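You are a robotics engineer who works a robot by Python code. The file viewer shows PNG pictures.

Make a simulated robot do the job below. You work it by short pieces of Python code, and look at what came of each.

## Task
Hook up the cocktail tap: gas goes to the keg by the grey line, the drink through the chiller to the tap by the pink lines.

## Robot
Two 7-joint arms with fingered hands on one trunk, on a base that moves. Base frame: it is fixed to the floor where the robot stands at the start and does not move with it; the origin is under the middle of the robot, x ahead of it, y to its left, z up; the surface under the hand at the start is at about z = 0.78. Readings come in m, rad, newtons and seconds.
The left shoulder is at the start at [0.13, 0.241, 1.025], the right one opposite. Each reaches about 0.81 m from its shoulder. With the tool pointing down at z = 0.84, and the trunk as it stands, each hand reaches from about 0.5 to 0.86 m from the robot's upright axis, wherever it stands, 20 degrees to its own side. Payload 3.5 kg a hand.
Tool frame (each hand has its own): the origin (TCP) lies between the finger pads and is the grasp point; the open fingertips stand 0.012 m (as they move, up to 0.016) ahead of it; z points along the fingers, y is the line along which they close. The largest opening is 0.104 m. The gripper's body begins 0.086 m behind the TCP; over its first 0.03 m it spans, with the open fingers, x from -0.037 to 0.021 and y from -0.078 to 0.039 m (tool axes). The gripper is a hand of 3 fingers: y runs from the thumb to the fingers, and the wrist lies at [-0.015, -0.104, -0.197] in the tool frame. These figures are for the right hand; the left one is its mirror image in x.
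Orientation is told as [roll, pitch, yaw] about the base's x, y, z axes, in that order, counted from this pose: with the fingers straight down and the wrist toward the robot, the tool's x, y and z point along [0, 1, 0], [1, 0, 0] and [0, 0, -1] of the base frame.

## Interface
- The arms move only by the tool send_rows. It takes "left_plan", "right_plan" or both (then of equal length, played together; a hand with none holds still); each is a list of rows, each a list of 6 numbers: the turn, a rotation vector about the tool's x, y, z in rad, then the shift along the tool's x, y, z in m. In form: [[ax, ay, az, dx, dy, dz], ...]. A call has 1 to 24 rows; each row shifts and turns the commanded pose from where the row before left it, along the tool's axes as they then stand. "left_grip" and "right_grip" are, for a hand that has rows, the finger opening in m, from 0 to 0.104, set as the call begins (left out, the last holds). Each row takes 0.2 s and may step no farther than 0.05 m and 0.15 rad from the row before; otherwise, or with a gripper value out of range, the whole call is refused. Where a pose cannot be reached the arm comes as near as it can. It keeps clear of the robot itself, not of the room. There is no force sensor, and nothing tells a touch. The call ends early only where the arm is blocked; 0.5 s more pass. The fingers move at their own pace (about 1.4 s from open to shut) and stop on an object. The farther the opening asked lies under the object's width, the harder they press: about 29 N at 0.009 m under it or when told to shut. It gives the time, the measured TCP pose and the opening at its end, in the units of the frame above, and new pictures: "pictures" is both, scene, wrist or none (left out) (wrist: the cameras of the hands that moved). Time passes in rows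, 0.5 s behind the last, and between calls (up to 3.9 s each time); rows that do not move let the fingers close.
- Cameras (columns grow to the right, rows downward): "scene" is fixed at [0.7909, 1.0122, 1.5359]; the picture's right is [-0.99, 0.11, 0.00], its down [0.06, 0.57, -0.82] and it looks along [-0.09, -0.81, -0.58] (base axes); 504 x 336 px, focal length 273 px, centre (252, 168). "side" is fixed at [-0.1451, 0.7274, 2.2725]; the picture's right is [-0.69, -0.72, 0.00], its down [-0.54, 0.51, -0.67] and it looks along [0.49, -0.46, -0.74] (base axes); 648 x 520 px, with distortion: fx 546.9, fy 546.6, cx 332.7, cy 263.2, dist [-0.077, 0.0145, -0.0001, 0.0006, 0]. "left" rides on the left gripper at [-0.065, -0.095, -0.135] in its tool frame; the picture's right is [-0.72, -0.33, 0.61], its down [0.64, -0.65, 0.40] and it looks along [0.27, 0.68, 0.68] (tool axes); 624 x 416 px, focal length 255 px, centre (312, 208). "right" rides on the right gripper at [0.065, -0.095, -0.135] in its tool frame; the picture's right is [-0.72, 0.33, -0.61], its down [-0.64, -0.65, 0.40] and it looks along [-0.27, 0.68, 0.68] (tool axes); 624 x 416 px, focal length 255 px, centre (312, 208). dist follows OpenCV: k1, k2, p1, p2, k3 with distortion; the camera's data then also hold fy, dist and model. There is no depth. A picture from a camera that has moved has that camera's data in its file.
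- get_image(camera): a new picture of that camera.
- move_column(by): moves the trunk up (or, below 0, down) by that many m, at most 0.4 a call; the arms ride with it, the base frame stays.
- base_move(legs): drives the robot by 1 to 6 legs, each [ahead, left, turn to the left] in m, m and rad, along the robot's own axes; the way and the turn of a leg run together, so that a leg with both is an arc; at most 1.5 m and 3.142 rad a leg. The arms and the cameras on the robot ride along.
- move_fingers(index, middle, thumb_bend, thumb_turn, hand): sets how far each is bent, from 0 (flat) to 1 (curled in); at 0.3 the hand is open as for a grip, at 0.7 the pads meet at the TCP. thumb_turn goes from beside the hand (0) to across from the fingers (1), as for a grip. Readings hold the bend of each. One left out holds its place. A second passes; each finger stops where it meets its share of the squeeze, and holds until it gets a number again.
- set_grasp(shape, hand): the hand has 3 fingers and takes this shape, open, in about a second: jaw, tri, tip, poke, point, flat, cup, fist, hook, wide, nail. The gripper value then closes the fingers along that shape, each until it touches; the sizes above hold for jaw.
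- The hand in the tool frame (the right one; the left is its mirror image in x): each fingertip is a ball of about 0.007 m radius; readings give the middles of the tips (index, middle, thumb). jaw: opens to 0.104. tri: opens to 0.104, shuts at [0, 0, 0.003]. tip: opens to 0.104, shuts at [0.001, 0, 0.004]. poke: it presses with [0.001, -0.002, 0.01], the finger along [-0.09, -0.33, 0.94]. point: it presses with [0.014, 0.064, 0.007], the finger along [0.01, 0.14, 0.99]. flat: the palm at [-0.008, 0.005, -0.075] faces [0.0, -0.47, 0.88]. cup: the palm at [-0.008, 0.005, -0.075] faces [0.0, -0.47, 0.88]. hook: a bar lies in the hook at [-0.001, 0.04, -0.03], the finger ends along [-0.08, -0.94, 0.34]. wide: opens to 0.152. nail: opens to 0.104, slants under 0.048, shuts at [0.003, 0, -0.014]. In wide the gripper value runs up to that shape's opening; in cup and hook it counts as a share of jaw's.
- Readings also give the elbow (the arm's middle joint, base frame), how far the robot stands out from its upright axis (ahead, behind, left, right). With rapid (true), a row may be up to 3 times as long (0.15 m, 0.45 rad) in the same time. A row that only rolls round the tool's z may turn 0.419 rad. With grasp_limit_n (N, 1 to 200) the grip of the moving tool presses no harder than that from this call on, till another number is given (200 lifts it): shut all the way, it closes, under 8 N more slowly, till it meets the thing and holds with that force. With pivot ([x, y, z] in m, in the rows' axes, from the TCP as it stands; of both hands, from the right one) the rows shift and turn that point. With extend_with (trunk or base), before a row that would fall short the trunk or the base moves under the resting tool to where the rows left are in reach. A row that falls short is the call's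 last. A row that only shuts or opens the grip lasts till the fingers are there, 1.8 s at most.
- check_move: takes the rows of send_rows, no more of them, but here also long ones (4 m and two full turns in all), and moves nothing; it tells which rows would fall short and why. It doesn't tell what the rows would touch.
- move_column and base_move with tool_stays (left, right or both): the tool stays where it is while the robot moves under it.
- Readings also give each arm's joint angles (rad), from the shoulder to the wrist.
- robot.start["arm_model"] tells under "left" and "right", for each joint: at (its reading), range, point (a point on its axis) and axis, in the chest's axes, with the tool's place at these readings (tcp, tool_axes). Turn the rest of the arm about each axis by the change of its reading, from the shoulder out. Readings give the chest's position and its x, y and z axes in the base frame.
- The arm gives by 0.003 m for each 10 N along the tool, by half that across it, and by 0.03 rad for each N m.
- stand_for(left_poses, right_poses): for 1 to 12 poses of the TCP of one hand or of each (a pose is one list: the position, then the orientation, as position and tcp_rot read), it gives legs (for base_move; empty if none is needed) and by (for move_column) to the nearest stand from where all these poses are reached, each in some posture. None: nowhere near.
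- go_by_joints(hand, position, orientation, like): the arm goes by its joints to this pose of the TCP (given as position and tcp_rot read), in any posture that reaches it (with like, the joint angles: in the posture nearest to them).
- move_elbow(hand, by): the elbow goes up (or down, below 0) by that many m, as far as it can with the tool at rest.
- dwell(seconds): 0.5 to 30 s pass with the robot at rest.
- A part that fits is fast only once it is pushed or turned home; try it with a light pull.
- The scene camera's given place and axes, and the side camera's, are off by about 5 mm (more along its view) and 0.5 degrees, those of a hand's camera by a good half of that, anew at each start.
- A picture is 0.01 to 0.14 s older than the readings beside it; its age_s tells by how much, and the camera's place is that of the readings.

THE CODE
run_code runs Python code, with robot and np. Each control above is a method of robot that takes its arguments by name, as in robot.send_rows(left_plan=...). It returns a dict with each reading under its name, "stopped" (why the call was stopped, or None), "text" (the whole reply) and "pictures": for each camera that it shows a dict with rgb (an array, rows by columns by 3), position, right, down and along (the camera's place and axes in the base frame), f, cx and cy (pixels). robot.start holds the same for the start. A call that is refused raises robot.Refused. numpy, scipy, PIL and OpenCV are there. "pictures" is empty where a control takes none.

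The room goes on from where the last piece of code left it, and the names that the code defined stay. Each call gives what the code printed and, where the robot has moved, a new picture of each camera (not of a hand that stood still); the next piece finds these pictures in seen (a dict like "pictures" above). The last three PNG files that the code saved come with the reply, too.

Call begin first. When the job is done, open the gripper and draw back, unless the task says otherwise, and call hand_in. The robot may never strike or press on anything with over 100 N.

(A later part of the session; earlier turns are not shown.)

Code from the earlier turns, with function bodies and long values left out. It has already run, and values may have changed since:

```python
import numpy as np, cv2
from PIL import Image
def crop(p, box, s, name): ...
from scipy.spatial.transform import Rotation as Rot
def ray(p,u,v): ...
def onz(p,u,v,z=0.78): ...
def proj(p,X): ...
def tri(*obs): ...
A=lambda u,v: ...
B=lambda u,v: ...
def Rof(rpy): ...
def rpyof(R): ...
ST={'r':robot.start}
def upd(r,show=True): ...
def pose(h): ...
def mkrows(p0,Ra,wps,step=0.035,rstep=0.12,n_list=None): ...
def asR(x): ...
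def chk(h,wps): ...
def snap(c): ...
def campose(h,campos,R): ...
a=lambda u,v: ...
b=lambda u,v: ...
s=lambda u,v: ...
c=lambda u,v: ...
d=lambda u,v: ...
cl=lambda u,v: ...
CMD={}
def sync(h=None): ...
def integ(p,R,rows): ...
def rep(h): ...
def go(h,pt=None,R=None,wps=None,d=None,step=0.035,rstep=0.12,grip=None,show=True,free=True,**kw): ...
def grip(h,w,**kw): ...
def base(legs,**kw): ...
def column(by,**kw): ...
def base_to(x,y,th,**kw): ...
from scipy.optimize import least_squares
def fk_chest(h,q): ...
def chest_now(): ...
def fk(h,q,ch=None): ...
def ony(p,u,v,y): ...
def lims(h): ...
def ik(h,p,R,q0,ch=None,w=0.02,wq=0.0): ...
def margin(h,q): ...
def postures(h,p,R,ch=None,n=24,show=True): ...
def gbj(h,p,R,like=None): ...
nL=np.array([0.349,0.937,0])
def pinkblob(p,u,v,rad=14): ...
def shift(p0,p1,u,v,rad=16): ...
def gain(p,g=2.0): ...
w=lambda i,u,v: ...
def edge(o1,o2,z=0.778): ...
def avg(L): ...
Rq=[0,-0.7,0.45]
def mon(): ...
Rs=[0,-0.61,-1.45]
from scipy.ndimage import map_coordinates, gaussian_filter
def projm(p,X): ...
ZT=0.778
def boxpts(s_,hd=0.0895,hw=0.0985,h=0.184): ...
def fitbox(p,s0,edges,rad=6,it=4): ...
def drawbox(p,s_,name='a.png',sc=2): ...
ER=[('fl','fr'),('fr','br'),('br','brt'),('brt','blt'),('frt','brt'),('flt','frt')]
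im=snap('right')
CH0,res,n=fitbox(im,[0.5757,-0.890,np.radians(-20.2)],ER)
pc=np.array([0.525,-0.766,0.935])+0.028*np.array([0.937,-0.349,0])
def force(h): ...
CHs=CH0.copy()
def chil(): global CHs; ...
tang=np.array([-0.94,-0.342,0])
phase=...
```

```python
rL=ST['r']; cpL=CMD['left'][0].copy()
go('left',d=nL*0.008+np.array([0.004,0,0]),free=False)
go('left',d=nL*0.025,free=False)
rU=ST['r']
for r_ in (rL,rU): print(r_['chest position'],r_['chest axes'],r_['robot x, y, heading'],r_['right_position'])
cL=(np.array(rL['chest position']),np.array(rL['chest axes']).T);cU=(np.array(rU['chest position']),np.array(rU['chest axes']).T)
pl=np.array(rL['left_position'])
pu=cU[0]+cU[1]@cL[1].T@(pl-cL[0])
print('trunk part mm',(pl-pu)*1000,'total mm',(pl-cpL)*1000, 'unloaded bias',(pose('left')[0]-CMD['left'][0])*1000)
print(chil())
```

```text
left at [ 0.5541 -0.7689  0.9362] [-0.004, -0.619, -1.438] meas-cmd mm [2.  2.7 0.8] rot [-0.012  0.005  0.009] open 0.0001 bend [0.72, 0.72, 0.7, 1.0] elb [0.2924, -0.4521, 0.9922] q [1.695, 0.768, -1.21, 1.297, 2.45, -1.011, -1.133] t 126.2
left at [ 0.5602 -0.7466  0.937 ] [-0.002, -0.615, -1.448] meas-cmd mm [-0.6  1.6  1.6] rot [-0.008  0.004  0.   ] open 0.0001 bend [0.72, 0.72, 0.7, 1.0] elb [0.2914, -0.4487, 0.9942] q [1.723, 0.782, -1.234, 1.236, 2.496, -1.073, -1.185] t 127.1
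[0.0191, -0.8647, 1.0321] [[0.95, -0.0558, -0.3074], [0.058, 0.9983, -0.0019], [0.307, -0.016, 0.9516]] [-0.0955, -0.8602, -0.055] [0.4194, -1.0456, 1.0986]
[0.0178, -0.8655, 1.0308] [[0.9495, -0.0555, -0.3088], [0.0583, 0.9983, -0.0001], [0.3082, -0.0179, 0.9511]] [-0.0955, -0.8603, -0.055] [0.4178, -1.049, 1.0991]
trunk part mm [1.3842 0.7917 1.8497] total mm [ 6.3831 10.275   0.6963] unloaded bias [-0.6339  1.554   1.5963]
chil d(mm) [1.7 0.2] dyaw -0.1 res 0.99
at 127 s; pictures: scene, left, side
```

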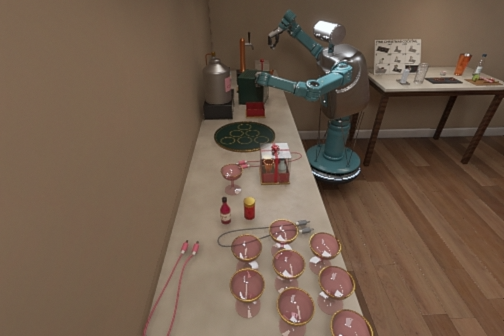

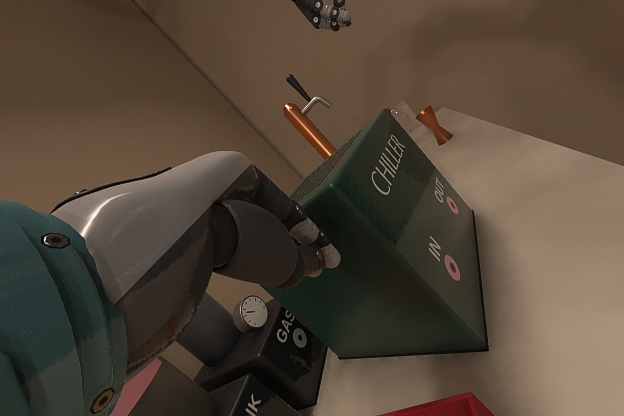

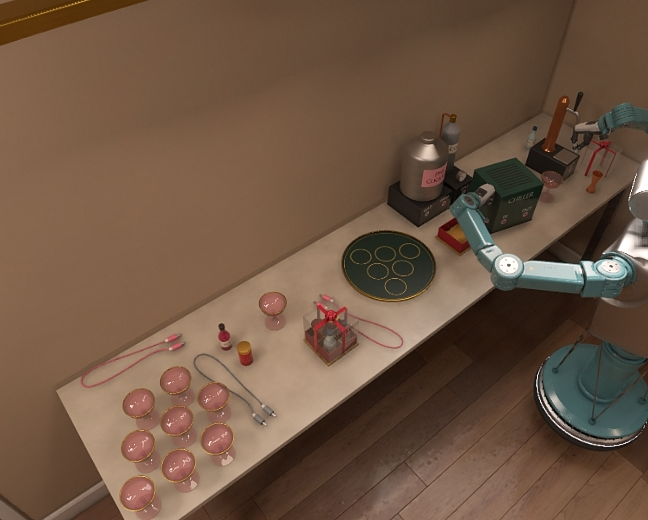

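```python
grip('left',0.03); grip('left',0.0)
Rs=[0,-0.61,-1.7]
pc=np.array([0.525,-0.766,0.925])+0.024*np.array([0.937,-0.349,0])
chk('left',[(pc+nL*0.035,Rs),([0.45,-0.83,0.94],Rs)])
go('left',pc+nL*0.035,Rs)
def settle(h,n=6):
    errs=[]
    for k in range(n):
        go(h,d=[0,0,0.0015*(1 if k%2==0 else -1)],show=False,free=False)
        pm,Rm=pose(h);cp,cR=CMD[h];errs.append(np.r_[pm-cp,Rot.from_matrix(Rm@cR.T).as_rotvec()])
    e=np.mean(errs,0);cp,cR=CMD[h];CMD[h]=(cp+e[:3],Rot.from_rotvec(e[3:]).as_matrix()@cR)
    return e
print(settle('left'))
tF=np.array([-0.937,0.349,0])
def ftxt(h='left'):
    F=force(h);pm,Rm=pose(h);cp,cR=CMD[h]
    return F,'pm %s Fn %.0f Ft %.0f Fup %.0f |F| %.0f rot %s bend %s '%(pm,-F@nL,F@tF,F[2],np.linalg.norm(F),np.round(Rot.from_matrix(Rm@cR.T).as_rotvec(),3),ST['r'][h+'_bend'])
go('left',d=-nL*0.012,show=False,free=False)
for i in range(10):
    go('left',d=-nL*0.002,show=False,free=False)
    F,tx=ftxt();print(i,tx)
    if -F@nL>26: break
for i in range(12):
    go('left',d=-nL*0.0009+np.array([0,0,0.0014]),show=False,free=False)
    F,tx=ftxt();print(i,tx,chil())
    if np.linalg.norm(F)>66 or ST['r']['stopped'] or abs(CHs[2]-CH0[2])>0.02: break
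```

```text
left at [ 0.5602 -0.7469  0.937 ] [0.0, -0.612, -1.449] meas-cmd mm [-0.6  1.3  1.6] rot [-0.005  0.003  0.   ] open 0.0282 bend [0.59, 0.59, 0.59, 1.0] elb [0.2914, -0.4487, 0.9942] q [1.723, 0.782, -1.234, 1.236, 2.494, -1.073, -1.185] t 128.8
  tips [[-0.0061, 0.0215, 0.0036], [0.0107, 0.0219, 0.0041], [-0.0004, -0.0231, 0.0033]]
left at [ 0.5602 -0.7469  0.937 ] [0.0, -0.612, -1.449] meas-cmd mm [-0.6  1.3  1.6] rot [-0.005  0.003  0.   ] open 0.0 bend [0.7, 0.71, 0.7, 1.0] elb [0.2914, -0.4487, 0.9942] q [1.723, 0.782, -1.234, 1.236, 2.494, -1.073, -1.185] t 130.3
  tips [[-0.0061, 0.0029, 0.0039], [0.0112, 0.0028, 0.0028], [0.0001, -0.007, 0.0035]]
every row is in reach
left fingertips at the last pose, as now bent (base frame): [[0.444, -0.835, 0.937], [0.461, -0.837, 0.937], [0.451, -0.827, 0.932]]
left at [ 0.5601 -0.741   0.926 ] [-0.006, -0.616, -1.698] meas-cmd mm [0.4 0.6 1. ] rot [-0.005  0.006 -0.001] open 0.0 bend [0.7, 0.72, 0.74, 1.0] elb [0.3267, -0.5041, 0.9942] q [1.737, 0.571, -1.166, 0.817, 2.503, -1.497, -1.391] t 131.5
[-0.0003 -0.0006 -0.0005  0.0001  0.0026 -0.0014]
0 pm [ 0.5553 -0.7532  0.925 ] Fn 11 Ft -0 Fup 2 |F| 11 rot [-0.002  0.     0.001] bend [0.7, 0.72, 0.74, 1.0] 
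1 pm [ 0.5542 -0.7566  0.9256] Fn 1 Ft 1 Fup -3 |F| 3 rot [-0.002  0.     0.001] bend [0.7, 0.72, 0.74, 1.0] 
2 pm [ 0.5534 -0.7582  0.9252] Fn 3 Ft -1 Fup -1 |F| 3 rot [-0.002  0.     0.001] bend [0.7, 0.72, 0.74, 1.0] 
3 pm [ 0.5532 -0.7591  0.9249] Fn 10 Ft 0 Fup 2 |F| 10 rot [-0.002  0.     0.003] bend [0.7, 0.72, 0.74, 1.0] 
4 pm [ 0.5519 -0.7601  0.9251] Fn 13 Ft -5 Fup 3 |F| 14 rot [-0.002  0.     0.003] bend [0.7, 0.72, 0.74, 1.0] 
5 pm [ 0.5515 -0.7619  0.925 ] Fn 14 Ft -3 Fup 3 |F| 15 rot [-0.006  0.002  0.005] bend [0.7, 0.72, 0.74, 1.0] 
6 pm [ 0.5517 -0.7626  0.9253] Fn 21 Ft -0 Fup 4 |F| 22 rot [-0.01   0.002  0.009] bend [0.7, 0.72, 0.74, 1.0] 
7 pm [ 0.5515 -0.7629  0.9254] Fn 30 Ft -0 Fup 6 |F| 31 rot [-0.013  0.004  0.011] bend [0.7, 0.72, 0.74, 1.0] 
0 pm [ 0.5514 -0.7631  0.9255] Fn 36 Ft -1 Fup 13 |F| 38 rot [-0.013  0.005  0.013] bend [0.7, 0.72, 0.74, 1.0]  chil d(mm) [ 0.5 -0.4] dyaw 0.1 res 1.06
1 pm [ 0.5513 -0.7628  0.9261] Fn 44 Ft -2 Fup 18 |F| 48 rot [-0.01   0.006  0.01 ] bend [0.7, 0.72, 0.74, 1.0]  chil d(mm) [ 0.3 -0.6] dyaw 0.0 res 0.78
2 pm [ 0.5483 -0.7644  0.9292] Fn 31 Ft -17 Fup 9 |F| 37 rot [-0.013 -0.001  0.007] bend [0.71, 0.73, 0.74, 1.0]  chil d(mm) [ 0.5 -1. ] dyaw 0.0 res 0.91
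3 pm [ 0.5495 -0.7649  0.9298] Fn 38 Ft -8 Fup 13 |F| 41 rot [-0.012  0.003  0.01 ] bend [0.71, 0.73, 0.74, 1.0]  chil d(mm) [ 0.3 -0.8] dyaw 0.1 res 1.02
4 pm [ 0.5495 -0.7651  0.93  ] Fn 44 Ft -8 Fup 20 |F| 49 rot [-0.007  0.005  0.012] bend [0.71, 0.73, 0.74, 1.0]  chil d(mm) [ 0.3 -1.1] dyaw 0.0 res 1.00
5 pm [ 0.5496 -0.7652  0.9302] Fn 50 Ft -7 Fup 26 |F| 57 rot [-0.006  0.006  0.013] bend [0.71, 0.73, 0.74, 1.0]  chil d(mm) [ 0.4 -1.1] dyaw 0.1 res 0.88
6 pm [ 0.5494 -0.7659  0.93  ] Fn 54 Ft -7 Fup 34 |F| 64 rot [-0.006  0.007  0.012] bend [0.71, 0.73, 0.74, 1.0]  chil d(mm) [0.8 0. ] dyaw 0.0 res 0.92
7 pm [ 0.5493 -0.7659  0.9302] Fn 60 Ft -8 Fup 40 |F| 73 rot [-0.006  0.008  0.014] bend [0.71, 0.73, 0.74, 1.0]  chil d(mm) [0.7 0.1] dyaw -0.0 res 0.99
at 143 s; pictures: scene, left, side
```

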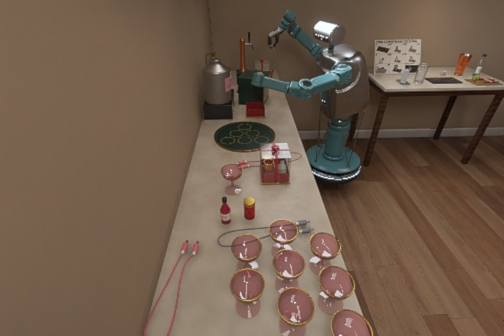

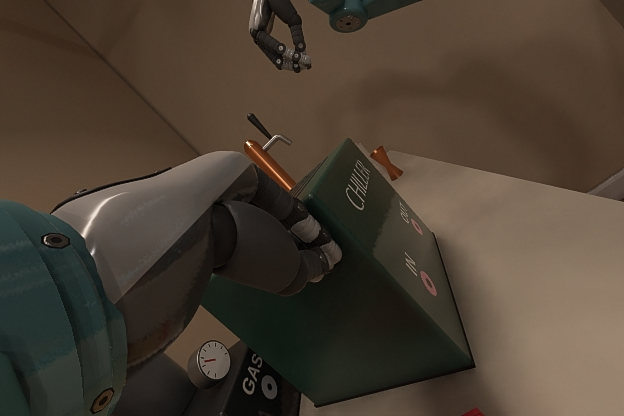

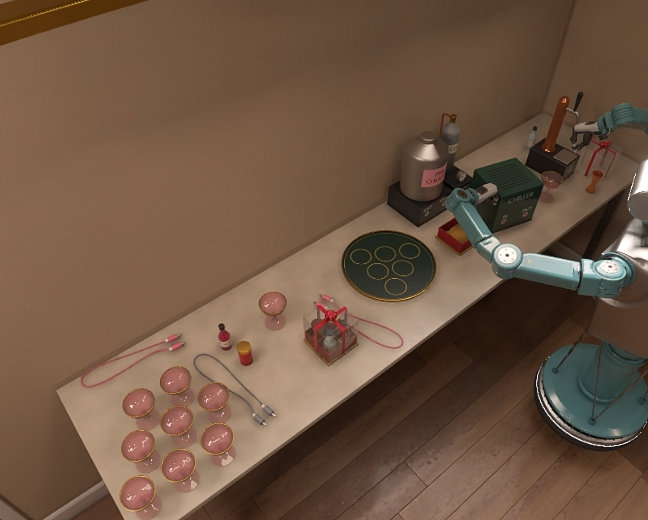

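```python
go('left',d=nL*0.008+np.array([0,0,-0.007]),free=False)
go('left',d=nL*0.03,free=False)
print(chil())
go('left',wps=[([0.55,-0.70,1.03],Rs),([0.48,-0.58,1.08],[0,-0.4,-0.6])])
grip('left',0.05)
r=base([[0.14,0.02,0]],tool_stays='both')
Rv=[0,0.0,0.1]
chk('right',[([0.60,-1.02,1.12],Rv),([0.78,-1.04,1.02],Rv)])
go('right',[0.60,-1.02,1.12],Rv)
```

```text
left at [ 0.5499 -0.7654  0.9303] [-0.003, -0.625, -1.691] meas-cmd mm [-0.2  2.1  1.3] rot [-0.013 -0.     0.009] open 0.0 bend [0.71, 0.73, 0.74, 1.0] elb [0.3258, -0.4981, 0.9912] q [1.709, 0.585, -1.134, 0.948, 2.477, -1.405, -1.321] t 143.4
left at [ 0.5579 -0.7411  0.929 ] [-0.005, -0.616, -1.7] meas-cmd mm [-2.6 -1.7 -0. ] rot [-0.004  0.001 -0.001] open 0.0 bend [0.71, 0.72, 0.75, 1.0] elb [0.3252, -0.5024, 0.9905] q [1.726, 0.567, -1.119, 0.82, 2.464, -1.511, -1.37] t 144.1
chil d(mm) [1.1 0.8] dyaw -0.2 res 1.06
left at [ 0.4787 -0.5796  1.0797] [-0.005, -0.407, -0.592] meas-cmd mm [-1.3  0.4 -0.3] rot [-0.008 -0.003  0.006] open 0.0 bend [0.71, 0.72, 0.75, 1.0] elb [0.152, -0.3429, 1.0594] q [2.128, 1.353, -1.169, 1.897, 1.759, -1.103, 0.105] t 147.4
left at [ 0.4787 -0.5801  1.0797] [-0.004, -0.407, -0.596] meas-cmd mm [-0.9 -0.2 -0.2] rot [-0.005 -0.003  0.001] open 0.0494 bend [0.51, 0.51, 0.51, 1.0] elb [0.154, -0.3431, 1.0603] q [2.126, 1.351, -1.169, 1.895, 1.763, -1.103, 0.101] t 148.6
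  tips [[-0.0064, 0.0319, 0.0037], [0.0115, 0.0317, 0.004], [-0.0001, -0.0326, 0.0025]]
t 152.2 stopped None base [0.0477, -0.85, -0.057] trunk [-0.126, 0.628]
  left [0.4784, -0.5798, 1.0794] [-0.004, -0.406, -0.594] open 0.0495 elb [0.2004, -0.311, 1.0385] q [2.238, 1.663, -1.023, 2.316, 1.943, -1.201, 0.293]
  right [0.4191, -1.0477, 1.0994] [-0.001, -0.004, -0.15] open 0.0 elb [0.3027, -1.3086, 1.1899] q [2.672, 0.829, -1.244, 2.213, -1.229, 1.906, -1.618]
every row is in reach
right fingertips at the last pose, as now bent (base frame): [[0.777, -1.033, 1.016], [0.782, -1.049, 1.016], [0.784, -1.039, 1.019]]
right at [ 0.5976 -1.0206  1.117 ] [0.0, 0.005, 0.103] meas-cmd mm [-2.4 -0.6 -3. ] rot [-0.001  0.005  0.003] open 0.0 bend [0.72, 0.72, 0.76, 1.0] elb [0.3783, -1.254, 1.1729] q [2.438, 0.599, -1.335, 1.611, -1.578, 1.682, -2.264] t 153.8
at 154 s; pictures: scene, right, left, side
```

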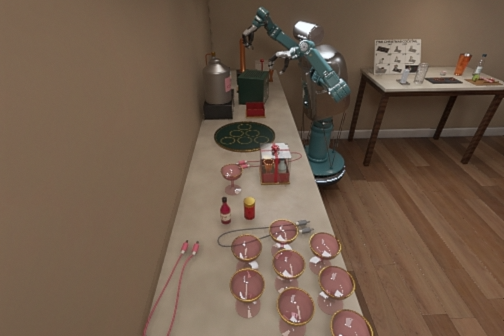

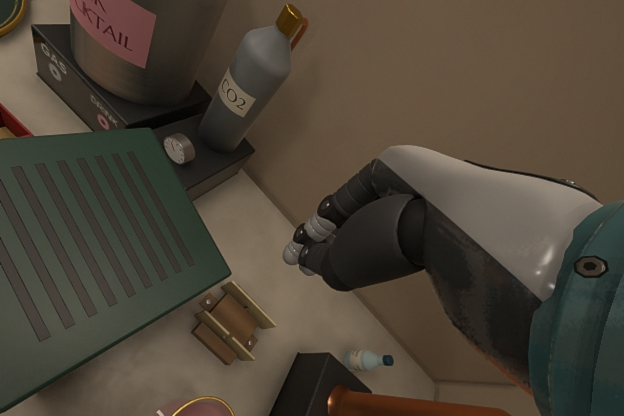

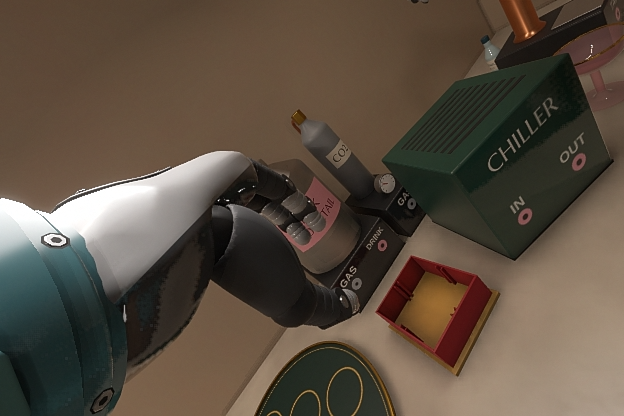

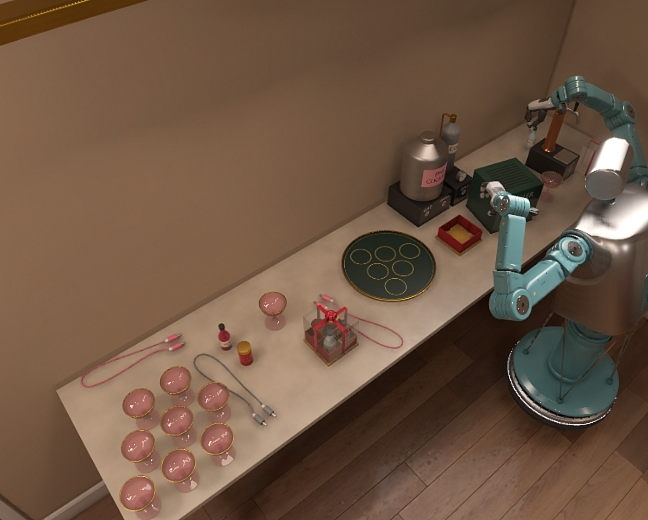

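```python
G=[seen['right']]
go('right',[0.76,-1.00,1.04],[0,0.1,0.35])
G.append(snap('right'))
go('right',[0.80,-0.97,1.02],[0,0.1,0.8])
G.append(snap('right'))
crop(gain(G[0]),(20,0,320,280),4,'a.png')
crop(gain(G[1]),(0,0,400,380),3,'b.png')
crop(gain(G[2]),(0,0,400,380),3,'c.png')
```

```text
right at [ 0.756  -1.0007  1.0398] [0.002, 0.097, 0.347] meas-cmd mm [-4.  -0.7 -0.2] rot [ 0.003 -0.002 -0.003] open 0.0 bend [0.72, 0.72, 0.76, 1.0] elb [0.4449, -1.1374, 1.1308] q [2.227, 0.18, -1.379, 0.684, -1.614, 1.449, -3.012] t 155.4
right at [ 0.7564 -1.0002  1.0397] [0.0, 0.096, 0.355] meas-cmd mm [-43.6 -30.2  19.7] rot [ 0.002 -0.003 -0.445] open 0.0 bend [0.72, 0.72, 0.76, 1.0] elb [0.4449, -1.1374, 1.1308] q [2.227, 0.18, -1.379, 0.686, -1.614, 1.447, -3.019] t 156.0
!! big error [-0.0436 -0.0302  0.0197]
at 156 s; pictures: scene, right, side, a.png, b.png, c.png
```

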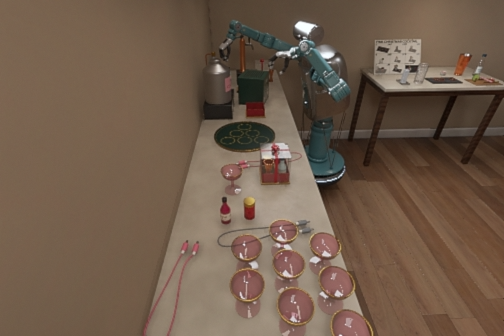

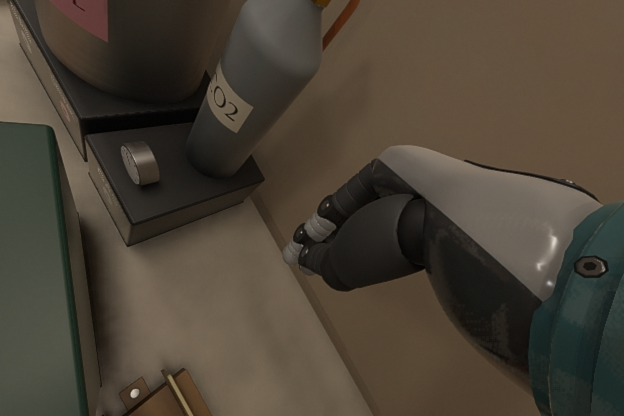

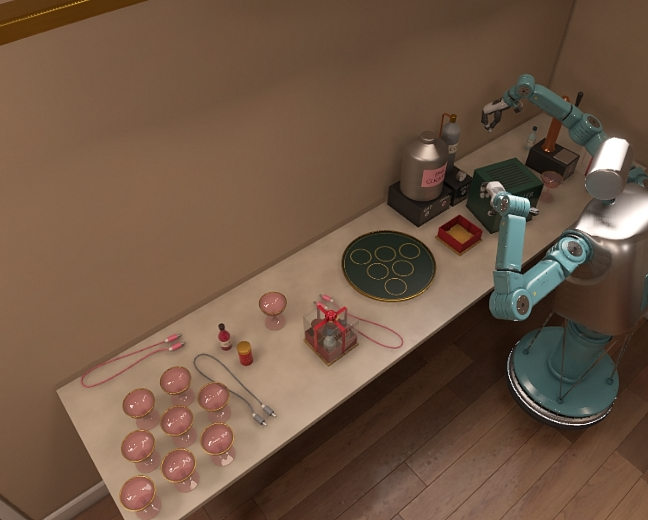

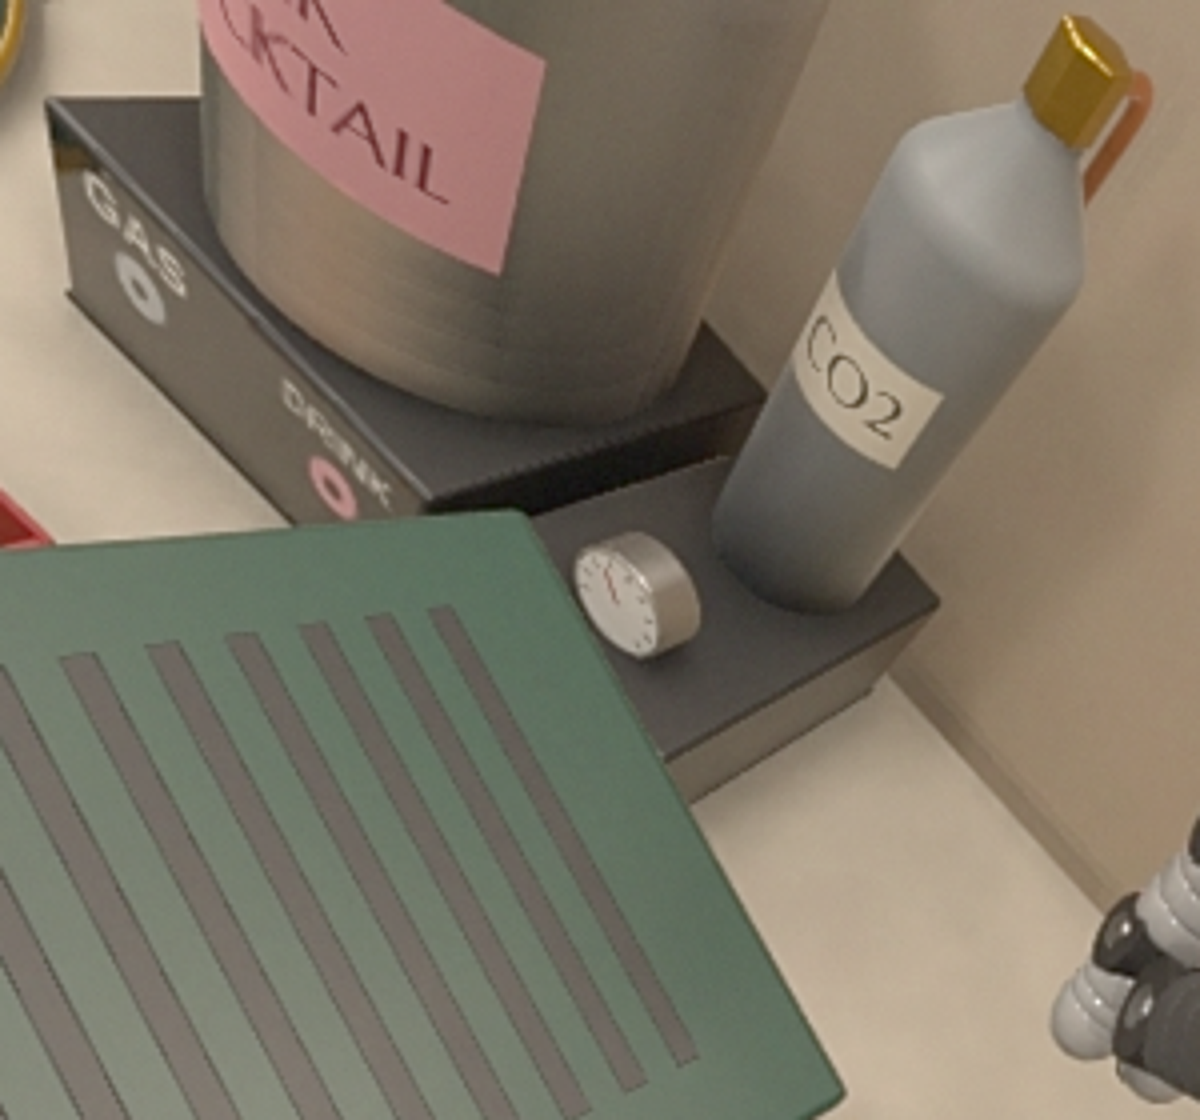

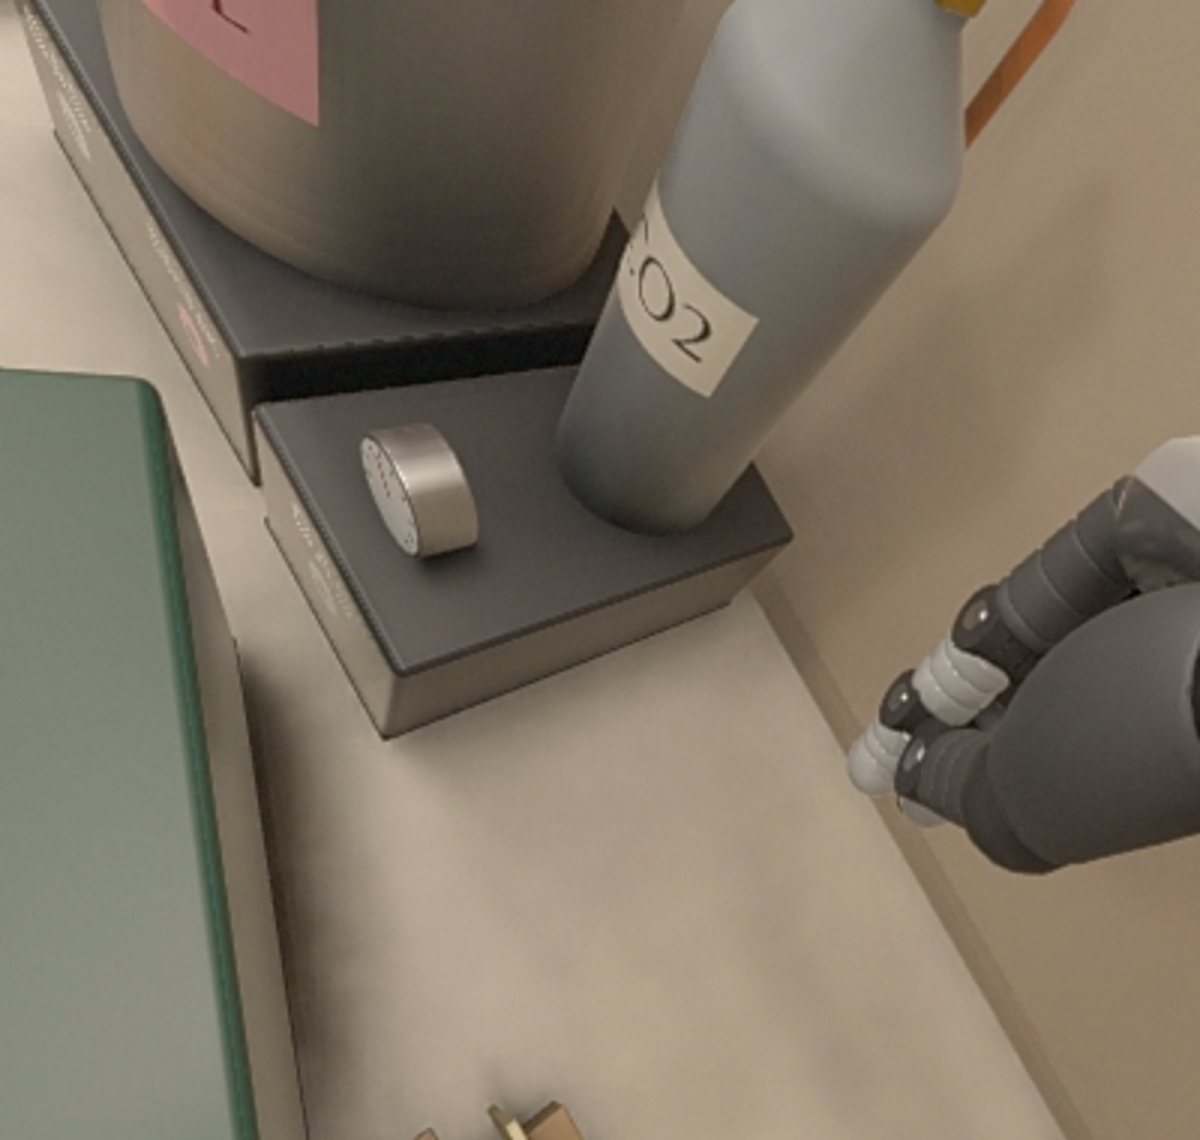

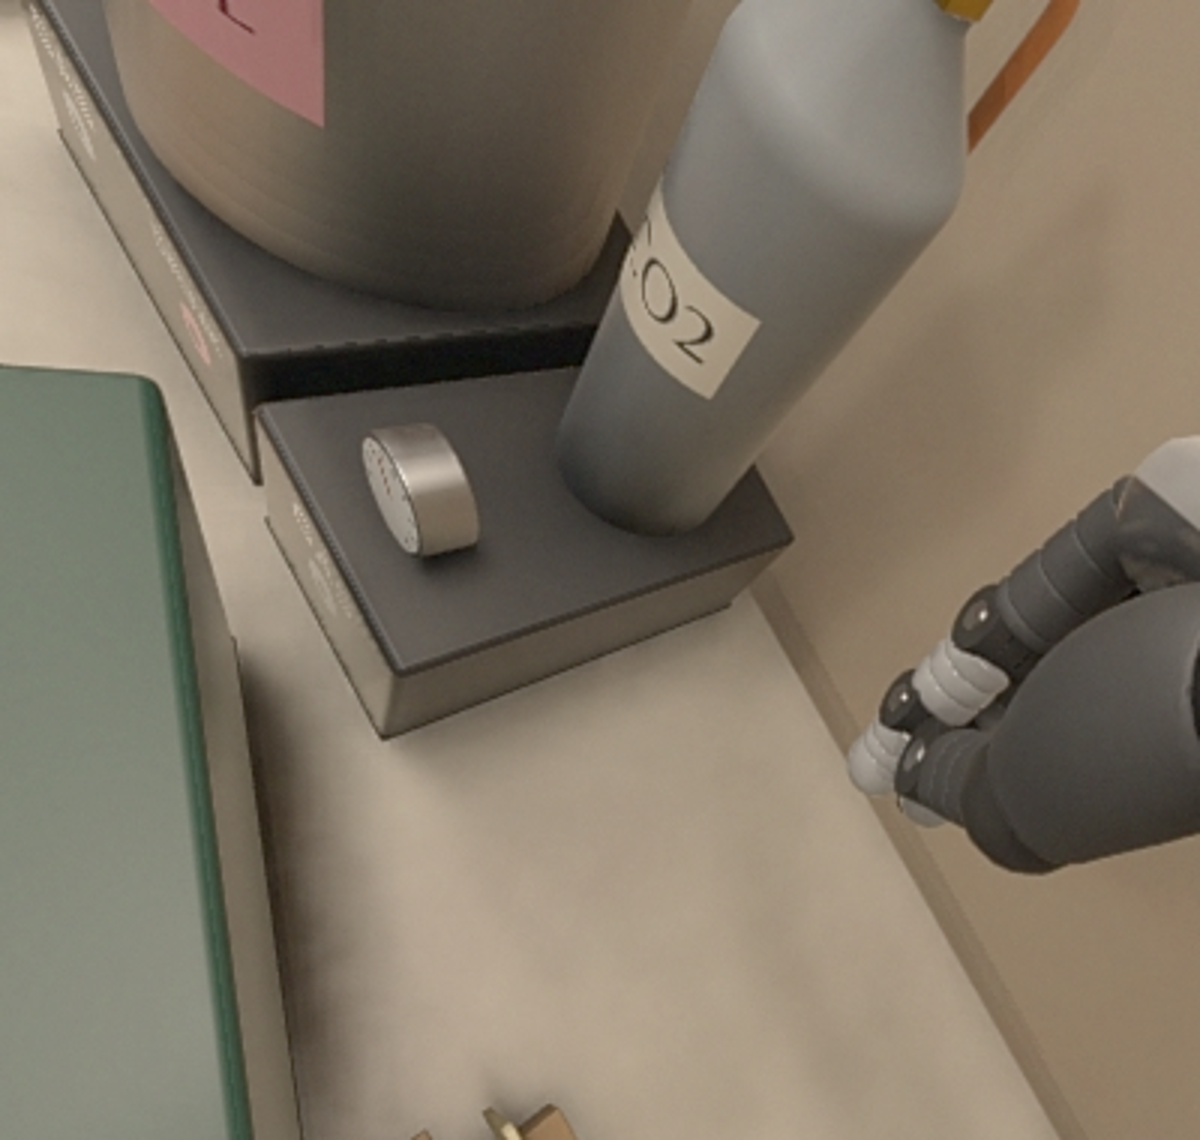

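```python
print(ST['r']['text'][:400])
g0=lambda u,v:(G[0],20+u/4,v/4)
g1=lambda u,v:(G[1],u/3,v/3)
TH=np.radians(-3.6)
def uv_(X):
    d_=np.array(X[:2])-[0.721,-0.836]; return np.round([d_[0]*np.cos(TH)+d_[1]*np.sin(TH),-d_[0]*np.sin(TH)+d_[1]*np.cos(TH)],4)
for k,o in dict(gas_br=[g0(871,693),g1(729,605)],gas_brt=[g0(941,601),g1(794,539)],keg_frt=[g0(428,500),g1(243,357)],blt=[g0(527,512),g1(152,380)],keg_fl=[g0(67,293),g1(53,130)],lab=[g0(943,397),g1(758,320)]).items():
    X,e=tri(*o);print(k,X,e,uv_(X))
for k,(o,z) in dict(gas_br=(g1(729,605),.778),gas_fr=(g1(385,740),.778),gas_fl=(g1(263,518),.778),keg_fr=(g1(255,485),.778),chil_bl=(g1(238,637),.778),gas_frt=(g1(401,675),.862),gas_brt=(g1(794,539),.862),gas_flt=(g1(254,407),.862),back1=(g1(750,590),.778),back2=(g1(1060,1138),.778),wall1=(g1(768,580),.778),wall2=(g1(1086,1138),.778),botbase=(g1(640,470),.862),gauge=(g1(420,490),.885),keg_brt=(g0(766,395),.866)).items():
    X=onz(*o,z);print(k,X,uv_(X))
```

```text
time: 156.0
left_position: [0.4793, -0.5809, 1.0802]
left_tcp_rot: [-0.004, -0.406, -0.594]
left_opening: 0.0495
left_shape: jaw
left_bend: [0.51, 0.51, 0.51, 1.0]
left_fingertips: [[-0.0064, 0.0319, 0.0037], [0.0115, 0.0317, 0.004], [-0.0001, -0.0326, 0.0025]]
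left_joint angles: [2.236, 1.663, -1.023, 2.316, 1.943, -1.199, 0.293]
left_elbow: [0.2012, -0.3123, 1.0368]
right_position: [0.7564, -1.0
gas_br [ 0.8978 -0.9085  0.7704] [0.0003, 0.0003] [ 0.181  -0.0613]
gas_brt [ 0.8952 -0.907   0.8662] [0.0011, 0.0011] [ 0.1783 -0.0599]
keg_frt [ 0.7329 -0.7617  0.8668] [0.0003, 0.0003] [0.0072 0.0749]
blt [ 0.6909 -0.8292  0.968 ] [0.0002, 0.0002] [-0.0304  0.0049]
keg_fl [ 0.7419 -0.5849  0.7804] [0.0005, 0.0005] [0.0051 0.2519]
lab [ 0.8178 -0.8725  1.0146] [0.0005, 0.0005] [ 0.0989 -0.0304]
gas_br [ 0.8934 -0.91    0.778 ] [ 0.1767 -0.063 ]
gas_fr [ 0.7142 -0.892   0.778 ] [-0.0033 -0.0564]
gas_fl [ 0.7241 -0.7802  0.778 ] [-0.0004  0.0559]
keg_fr [ 0.7287 -0.7647  0.778 ] [0.0032 0.0717]
chil_bl [ 0.6927 -0.8265  0.778 ] [-0.0288  0.0077]
gas_frt [ 0.7178 -0.8891  0.862 ] [ 0.0002 -0.0532]
gas_brt [ 0.8981 -0.9072  0.862 ] [ 0.1812 -0.06  ]
gas_flt [ 0.7278 -0.778   0.862 ] [0.0032 0.0583]
back1 [ 0.9112 -0.9078  0.778 ] [ 0.1944 -0.0597]
back2 [ 0.8793 -1.2888  0.778 ] [ 0.1865 -0.442 ]
wall1 [ 0.9261 -0.9075  0.778 ] [ 0.2092 -0.0585]
wall2 [ 0.8942 -1.305   0.778 ] [ 0.2023 -0.4572]
botbase [ 0.8453 -0.8463  0.862 ] [ 0.1247 -0.0025]
gauge [ 0.7519 -0.8355  0.885 ] [0.0308 0.0025]
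keg_brt [ 0.9089 -0.7743  0.866 ] [0.1837 0.0734]
at 156 s; pictures: none, as the robot has not moved
```

```python
for r_ in (rL,rU):
    ch=(np.array(r_['chest position']),np.array(r_['chest axes']).T)
    print('fk-meas',(fk('left',r_['left_joint angles'],ch)[0]-r_['left_position'])*1000)
sync()
go('right',wps=[([0.70,-1.0,1.12],[0,0,0.1]),([0.52,-1.02,1.12],[0,-0.2,-0.1])])
r=base([[-0.10,0,0]])
r=column(0.08)
r=base_to(-0.03,0.05,-0.063)
```

```text
fk-meas [ 2.1307 -0.7988  0.1957]
fk-meas [-0.3326 -1.3324  0.5152]
right at [ 0.5213 -1.0187  1.1214] [0.006, -0.203, -0.106] meas-cmd mm [1.3 1.3 1.4] rot [ 0.006 -0.004 -0.005] open 0.0 bend [0.72, 0.72, 0.76, 1.0] elb [0.3337, -1.2775, 1.1986] q [2.621, 0.703, -1.368, 2.053, -1.592, 1.758, -1.77] t 158.2
t 159.6 stopped None base [-0.0474, -0.8466, -0.059] trunk [-0.126, 0.628]
  left [0.3813, -0.574, 1.0798] [-0.004, -0.408, -0.594] open 0.0495 elb [0.1016, -0.309, 1.037] q [2.227, 1.663, -1.012, 2.316, 1.943, -1.201, 0.293]
  right [0.4225, -1.0126, 1.121] [0.003, -0.2, -0.104] open 0.0 elb [0.2372, -1.2731, 1.1962] q [2.62, 0.702, -1.37, 2.047, -1.592, 1.758, -1.772]
t 161.0 stopped None base [-0.0478, -0.8466, -0.059] trunk [-0.206, 0.548]
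  left [0.3823, -0.5744, 1.1578] [-0.007, -0.4, -0.594] open 0.0495 elb [0.0866, -0.3068, 1.1307] q [1.62, 1.606, -0.609, 2.253, 1.876, -1.138, 0.269]
  right [0.4239, -1.0136, 1.1995] [0.003, -0.196, -0.101] open 0.0 elb [0.244, -1.2585, 1.2405] q [2.278, 0.641, -1.168, 1.97, -1.772, 1.878, -1.864]
t 166.1 stopped None base [-0.0374, 0.0555, -0.046] trunk [-0.208, 0.546]
  left [0.3902, 0.3236, 1.1603] [-0.005, -0.405, -0.584] open 0.0495 elb [0.0969, 0.59, 1.1333] q [1.623, 1.602, -0.607, 2.251, 1.874, -1.143, 0.271]
  right [0.4346, -0.1121, 1.201] [0.003, -0.198, -0.094] open 0.0 elb [0.2588, -0.3581, 1.242] q [2.281, 0.641, -1.168, 1.97, -1.77, 1.88, -1.864]
at 166 s; pictures: scene, right, left, side
```

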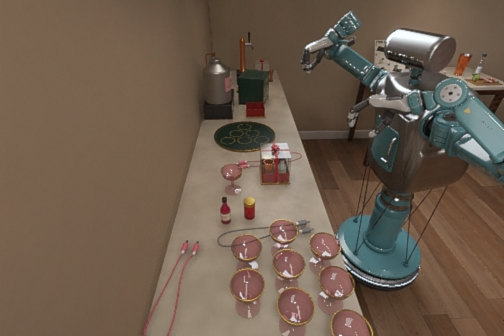

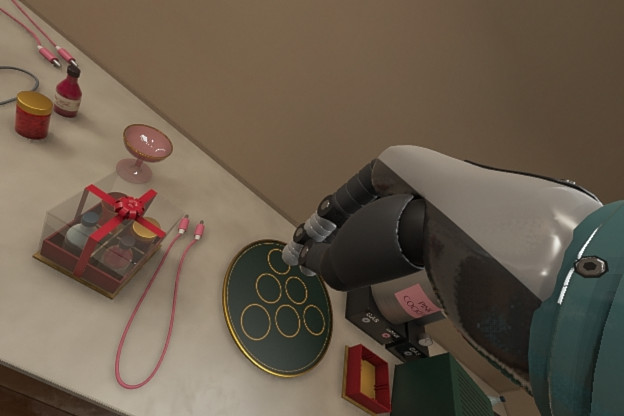

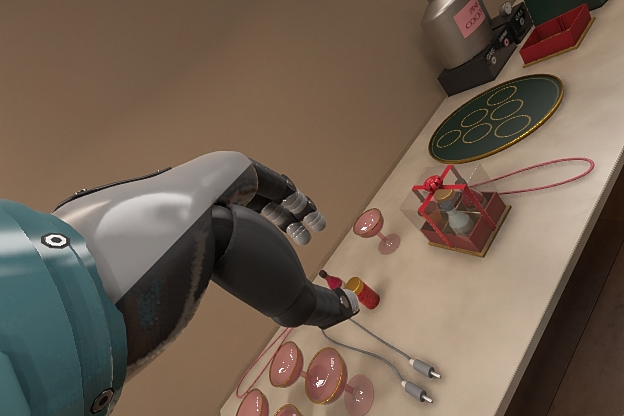

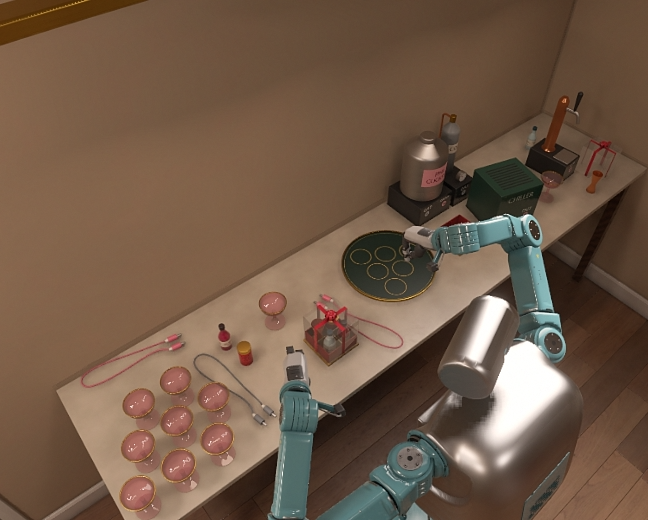

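```python
Q={}
Q['r0']=seen['right'];Q['l0']=seen['left']
r=column(-0.08)
grip('right',0.05)
go('right',wps=[([0.60,-0.16,1.02],[0,0,-0.1]),([0.70,-0.16,0.87],[0,0,-0.1])])
Q['r1']=snap('right')
go('left',wps=[([0.47,0.36,1.0],[0,0,0.0]),([0.47,0.40,0.94],[0,0,0.0])])
Q['l1']=snap('left')
for k,X in (('r1',[0.71,-0.056,0.787]),('l1',[0.53,0.357,0.787])):
    u,v=proj(Q[k],X).astype(int);print(u,v)
    crop(gain(Q[k]),(u-70,v-70,u+70,v+70),7,k+'.png')
```

```text
t 167.6 stopped None base [-0.0375, 0.0557, -0.046] trunk [-0.128, 0.626]
  left [0.3885, 0.3235, 1.0818] [-0.004, -0.407, -0.582] open 0.0495 elb [0.0621, 0.5827, 1.0808] q [1.468, 1.831, -0.387, 2.321, 2.056, -0.995, 0.192]
  right [0.434, -0.1131, 1.1213] [0.007, -0.201, -0.096] open 0.0 elb [0.3007, -0.3567, 1.1524] q [2.321, 0.62, -1.03, 2.061, -1.745, 2.011, -1.791]
right at [ 0.4362 -0.1123  1.1212] [0.005, -0.199, -0.096] meas-cmd mm [ 2.2  0.8 -0.1] rot [-0.002  0.002 -0.   ] open 0.0494 bend [0.51, 0.51, 0.51, 1.0] elb [0.2987, -0.3582, 1.1546] q [2.321, 0.618, -1.03, 2.058, -1.745, 2.011, -1.794] t 169.0
  tips [[0.0059, 0.0318, 0.0037], [-0.0111, 0.0326, 0.004], [-0.0002, -0.0334, 0.0028]]
right at [ 0.7006 -0.1615  0.8676] [-0.002, 0.008, -0.097] meas-cmd mm [ 0.6 -1.5 -2.4] rot [-0.001  0.008  0.003] open 0.0495 bend [0.51, 0.51, 0.51, 1.0] elb [0.3592, -0.3099, 1.0401] q [1.911, 0.447, -1.489, 1.145, -2.035, 1.206, -2.334] t 171.9
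left at [0.4742 0.4006 0.9376] [0.004, 0.002, 0.002] meas-cmd mm [ 4.2  0.6 -2.4] rot [0.004 0.002 0.002] open 0.0495 bend [0.51, 0.51, 0.51, 1.0] elb [0.1311, 0.5612, 1.1608] q [0.403, 2.012, 0.047, 2.196, 1.562, -0.939, 0.806] t 174.1
148 206
406 232
at 174 s; pictures: scene, right, left, side, r1.png, l1.png
```

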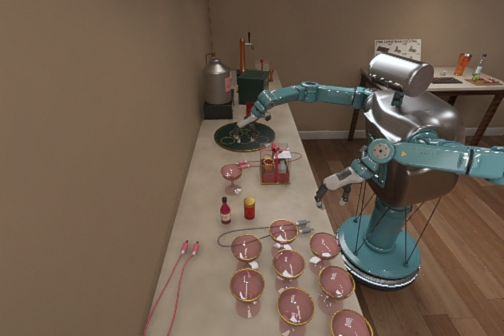

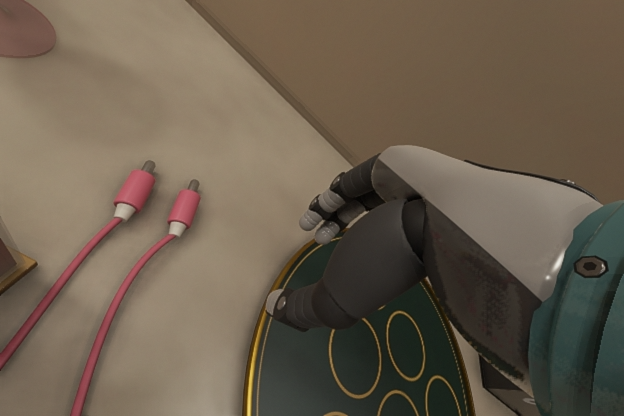

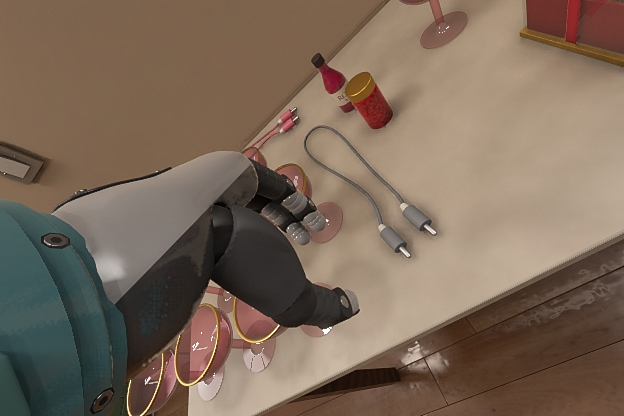

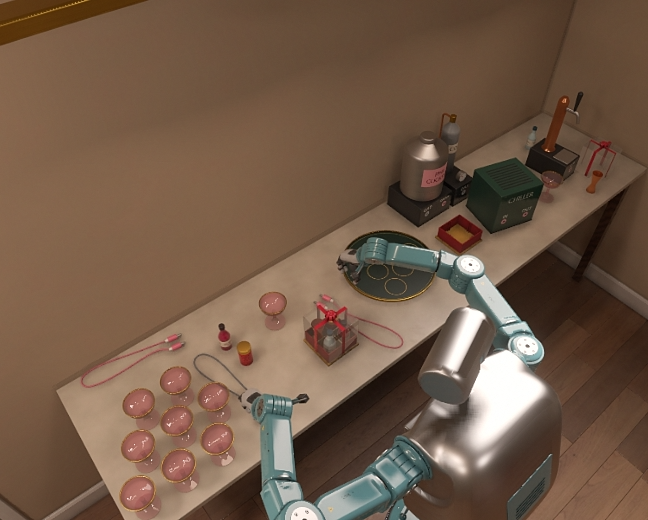

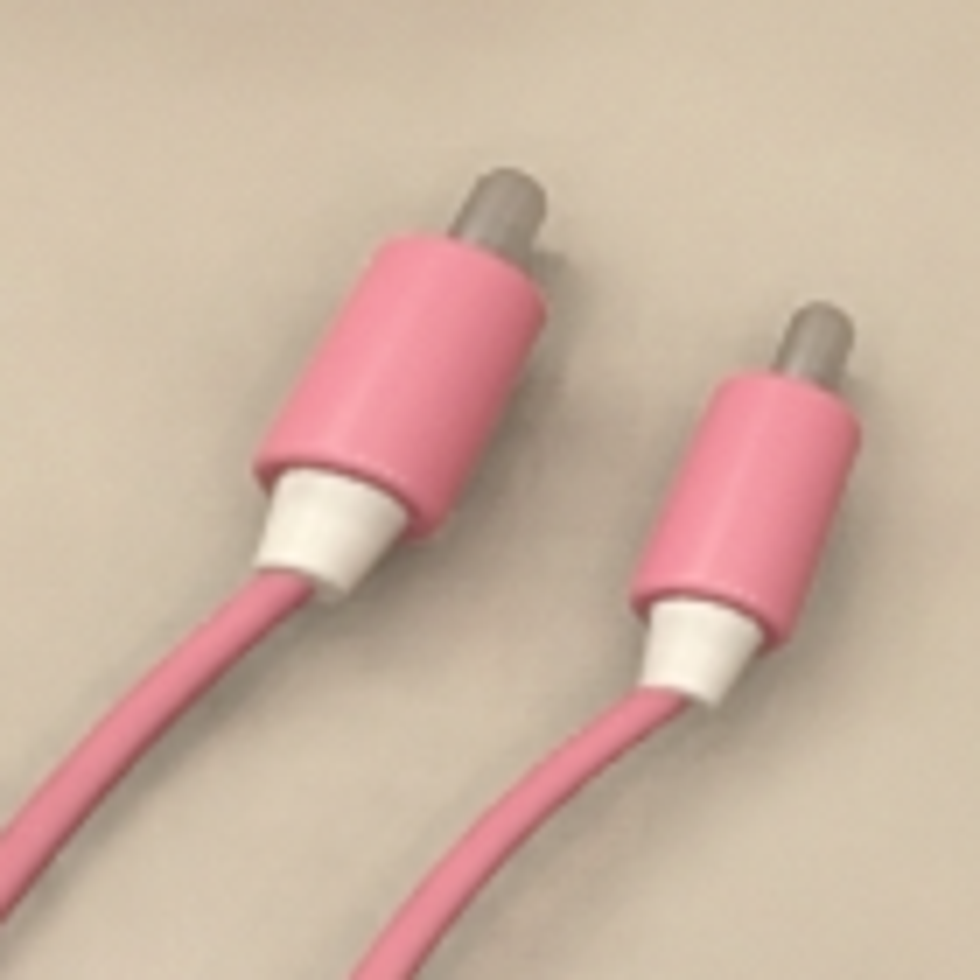

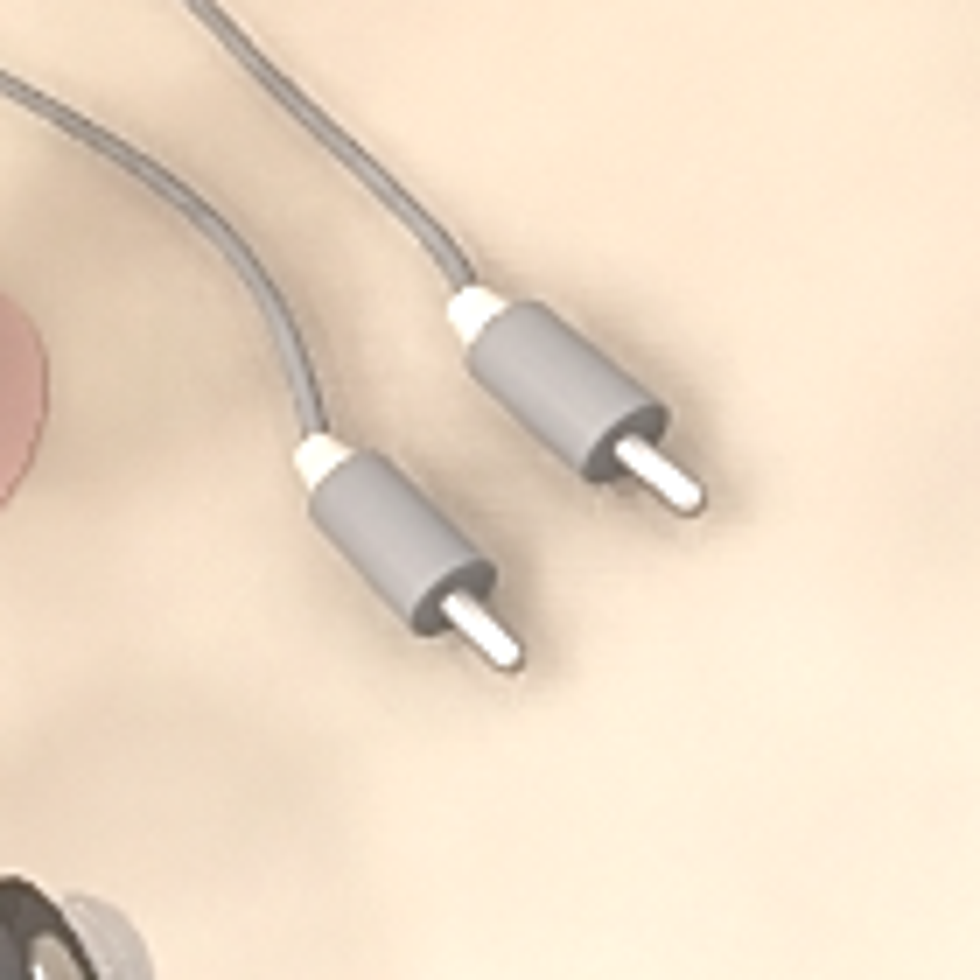

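```python
go('left',[0.42,0.36,1.05],[0,0,0.0])
def zz(k,o,z,s_=7): return lambda u,v: onz(Q[k],o[0]+u/s_-0.5+0.07,o[1]+v/s_-0.5+0.07,z)
f=zz('r1',(78,136),0.787)
for n,uv in dict(tip=(825,302),fl=(722,378),fr=(860,425),rl=(633,600),rr=(790,640),el=(640,685),er=(715,703),tip2=(518,168),fl2=(385,240),fr2=(546,305),rl2=(255,465),rr2=(440,530)).items(): print(n,f(*uv))
f=zz('l1',(336,162),0.787)
for n,uv in dict(tip=(703,512),pinbase=(625,443),fl=(592,482),fr=(666,408),rl=(467,355),rr=(535,302),e=(462,297),tip2=(521,668),pinbase2=(452,598)).items(): print(n,f(*uv))
go('right',wps=[([0.70,-0.16,0.90],[0,0,-0.1]),([0.72,-0.15,0.90],[0,0.15,-0.9])])
Q['r2']=snap('right')
u,v=proj(Q['r2'],[0.71,-0.056,0.787]).astype(int);print(u,v)
crop(gain(Q['r2']),(u-70,v-70,u+70,v+70),7,'a.png')
```

```text
left at [0.4182 0.358  1.0467] [0.005, 0.002, 0.002] meas-cmd mm [-1.8 -2.  -3.3] rot [0.005 0.002 0.002] open 0.0492 bend [0.51, 0.51, 0.51, 1.0] elb [0.0859, 0.5345, 1.2049] q [0.592, 2.161, 0.265, 2.197, 1.93, -1.162, 0.773] t 175.4
tip [ 0.7563 -0.0685  0.787 ]
fl [ 0.7384 -0.0653  0.787 ]
fr [ 0.7437 -0.0813  0.787 ]
rl [ 0.7079 -0.074   0.787 ]
rr [ 0.7136 -0.0902  0.787 ]
el [ 0.6998 -0.0803  0.787 ]
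er [ 0.7023 -0.0878  0.787 ]
tip2 [ 0.7473 -0.0326  0.787 ]
fl2 [ 0.7295 -0.0291  0.787 ]
fr2 [ 0.7337 -0.0456  0.787 ]
rl2 [ 0.6995 -0.0372  0.787 ]
rr2 [ 0.7035 -0.0543  0.787 ]
tip [0.5064 0.3337 0.787 ]
pinbase [0.5235 0.3354 0.787 ]
fl [0.5215 0.3434 0.787 ]
fr [0.5241 0.327  0.787 ]
rl [0.5547 0.3454 0.787 ]
rr [0.5547 0.3307 0.787 ]
e [0.5648 0.3394 0.787 ]
tip2 [0.5031 0.3708 0.787 ]
pinbase2 [0.5198 0.373  0.787 ]
right at [ 0.716  -0.1523  0.8987] [0.006, 0.125, -0.793] meas-cmd mm [-4.  -2.3 -1.3] rot [-0.015 -0.021  0.106] open 0.0495 bend [0.51, 0.51, 0.51, 1.0] elb [0.3763, -0.167, 1.0692] q [2.012, -0.047, -1.515, 0.311, -2.039, 1.468, -2.042] t 177.6
130 312
at 178 s; pictures: scene, right, left, side, a.png
```

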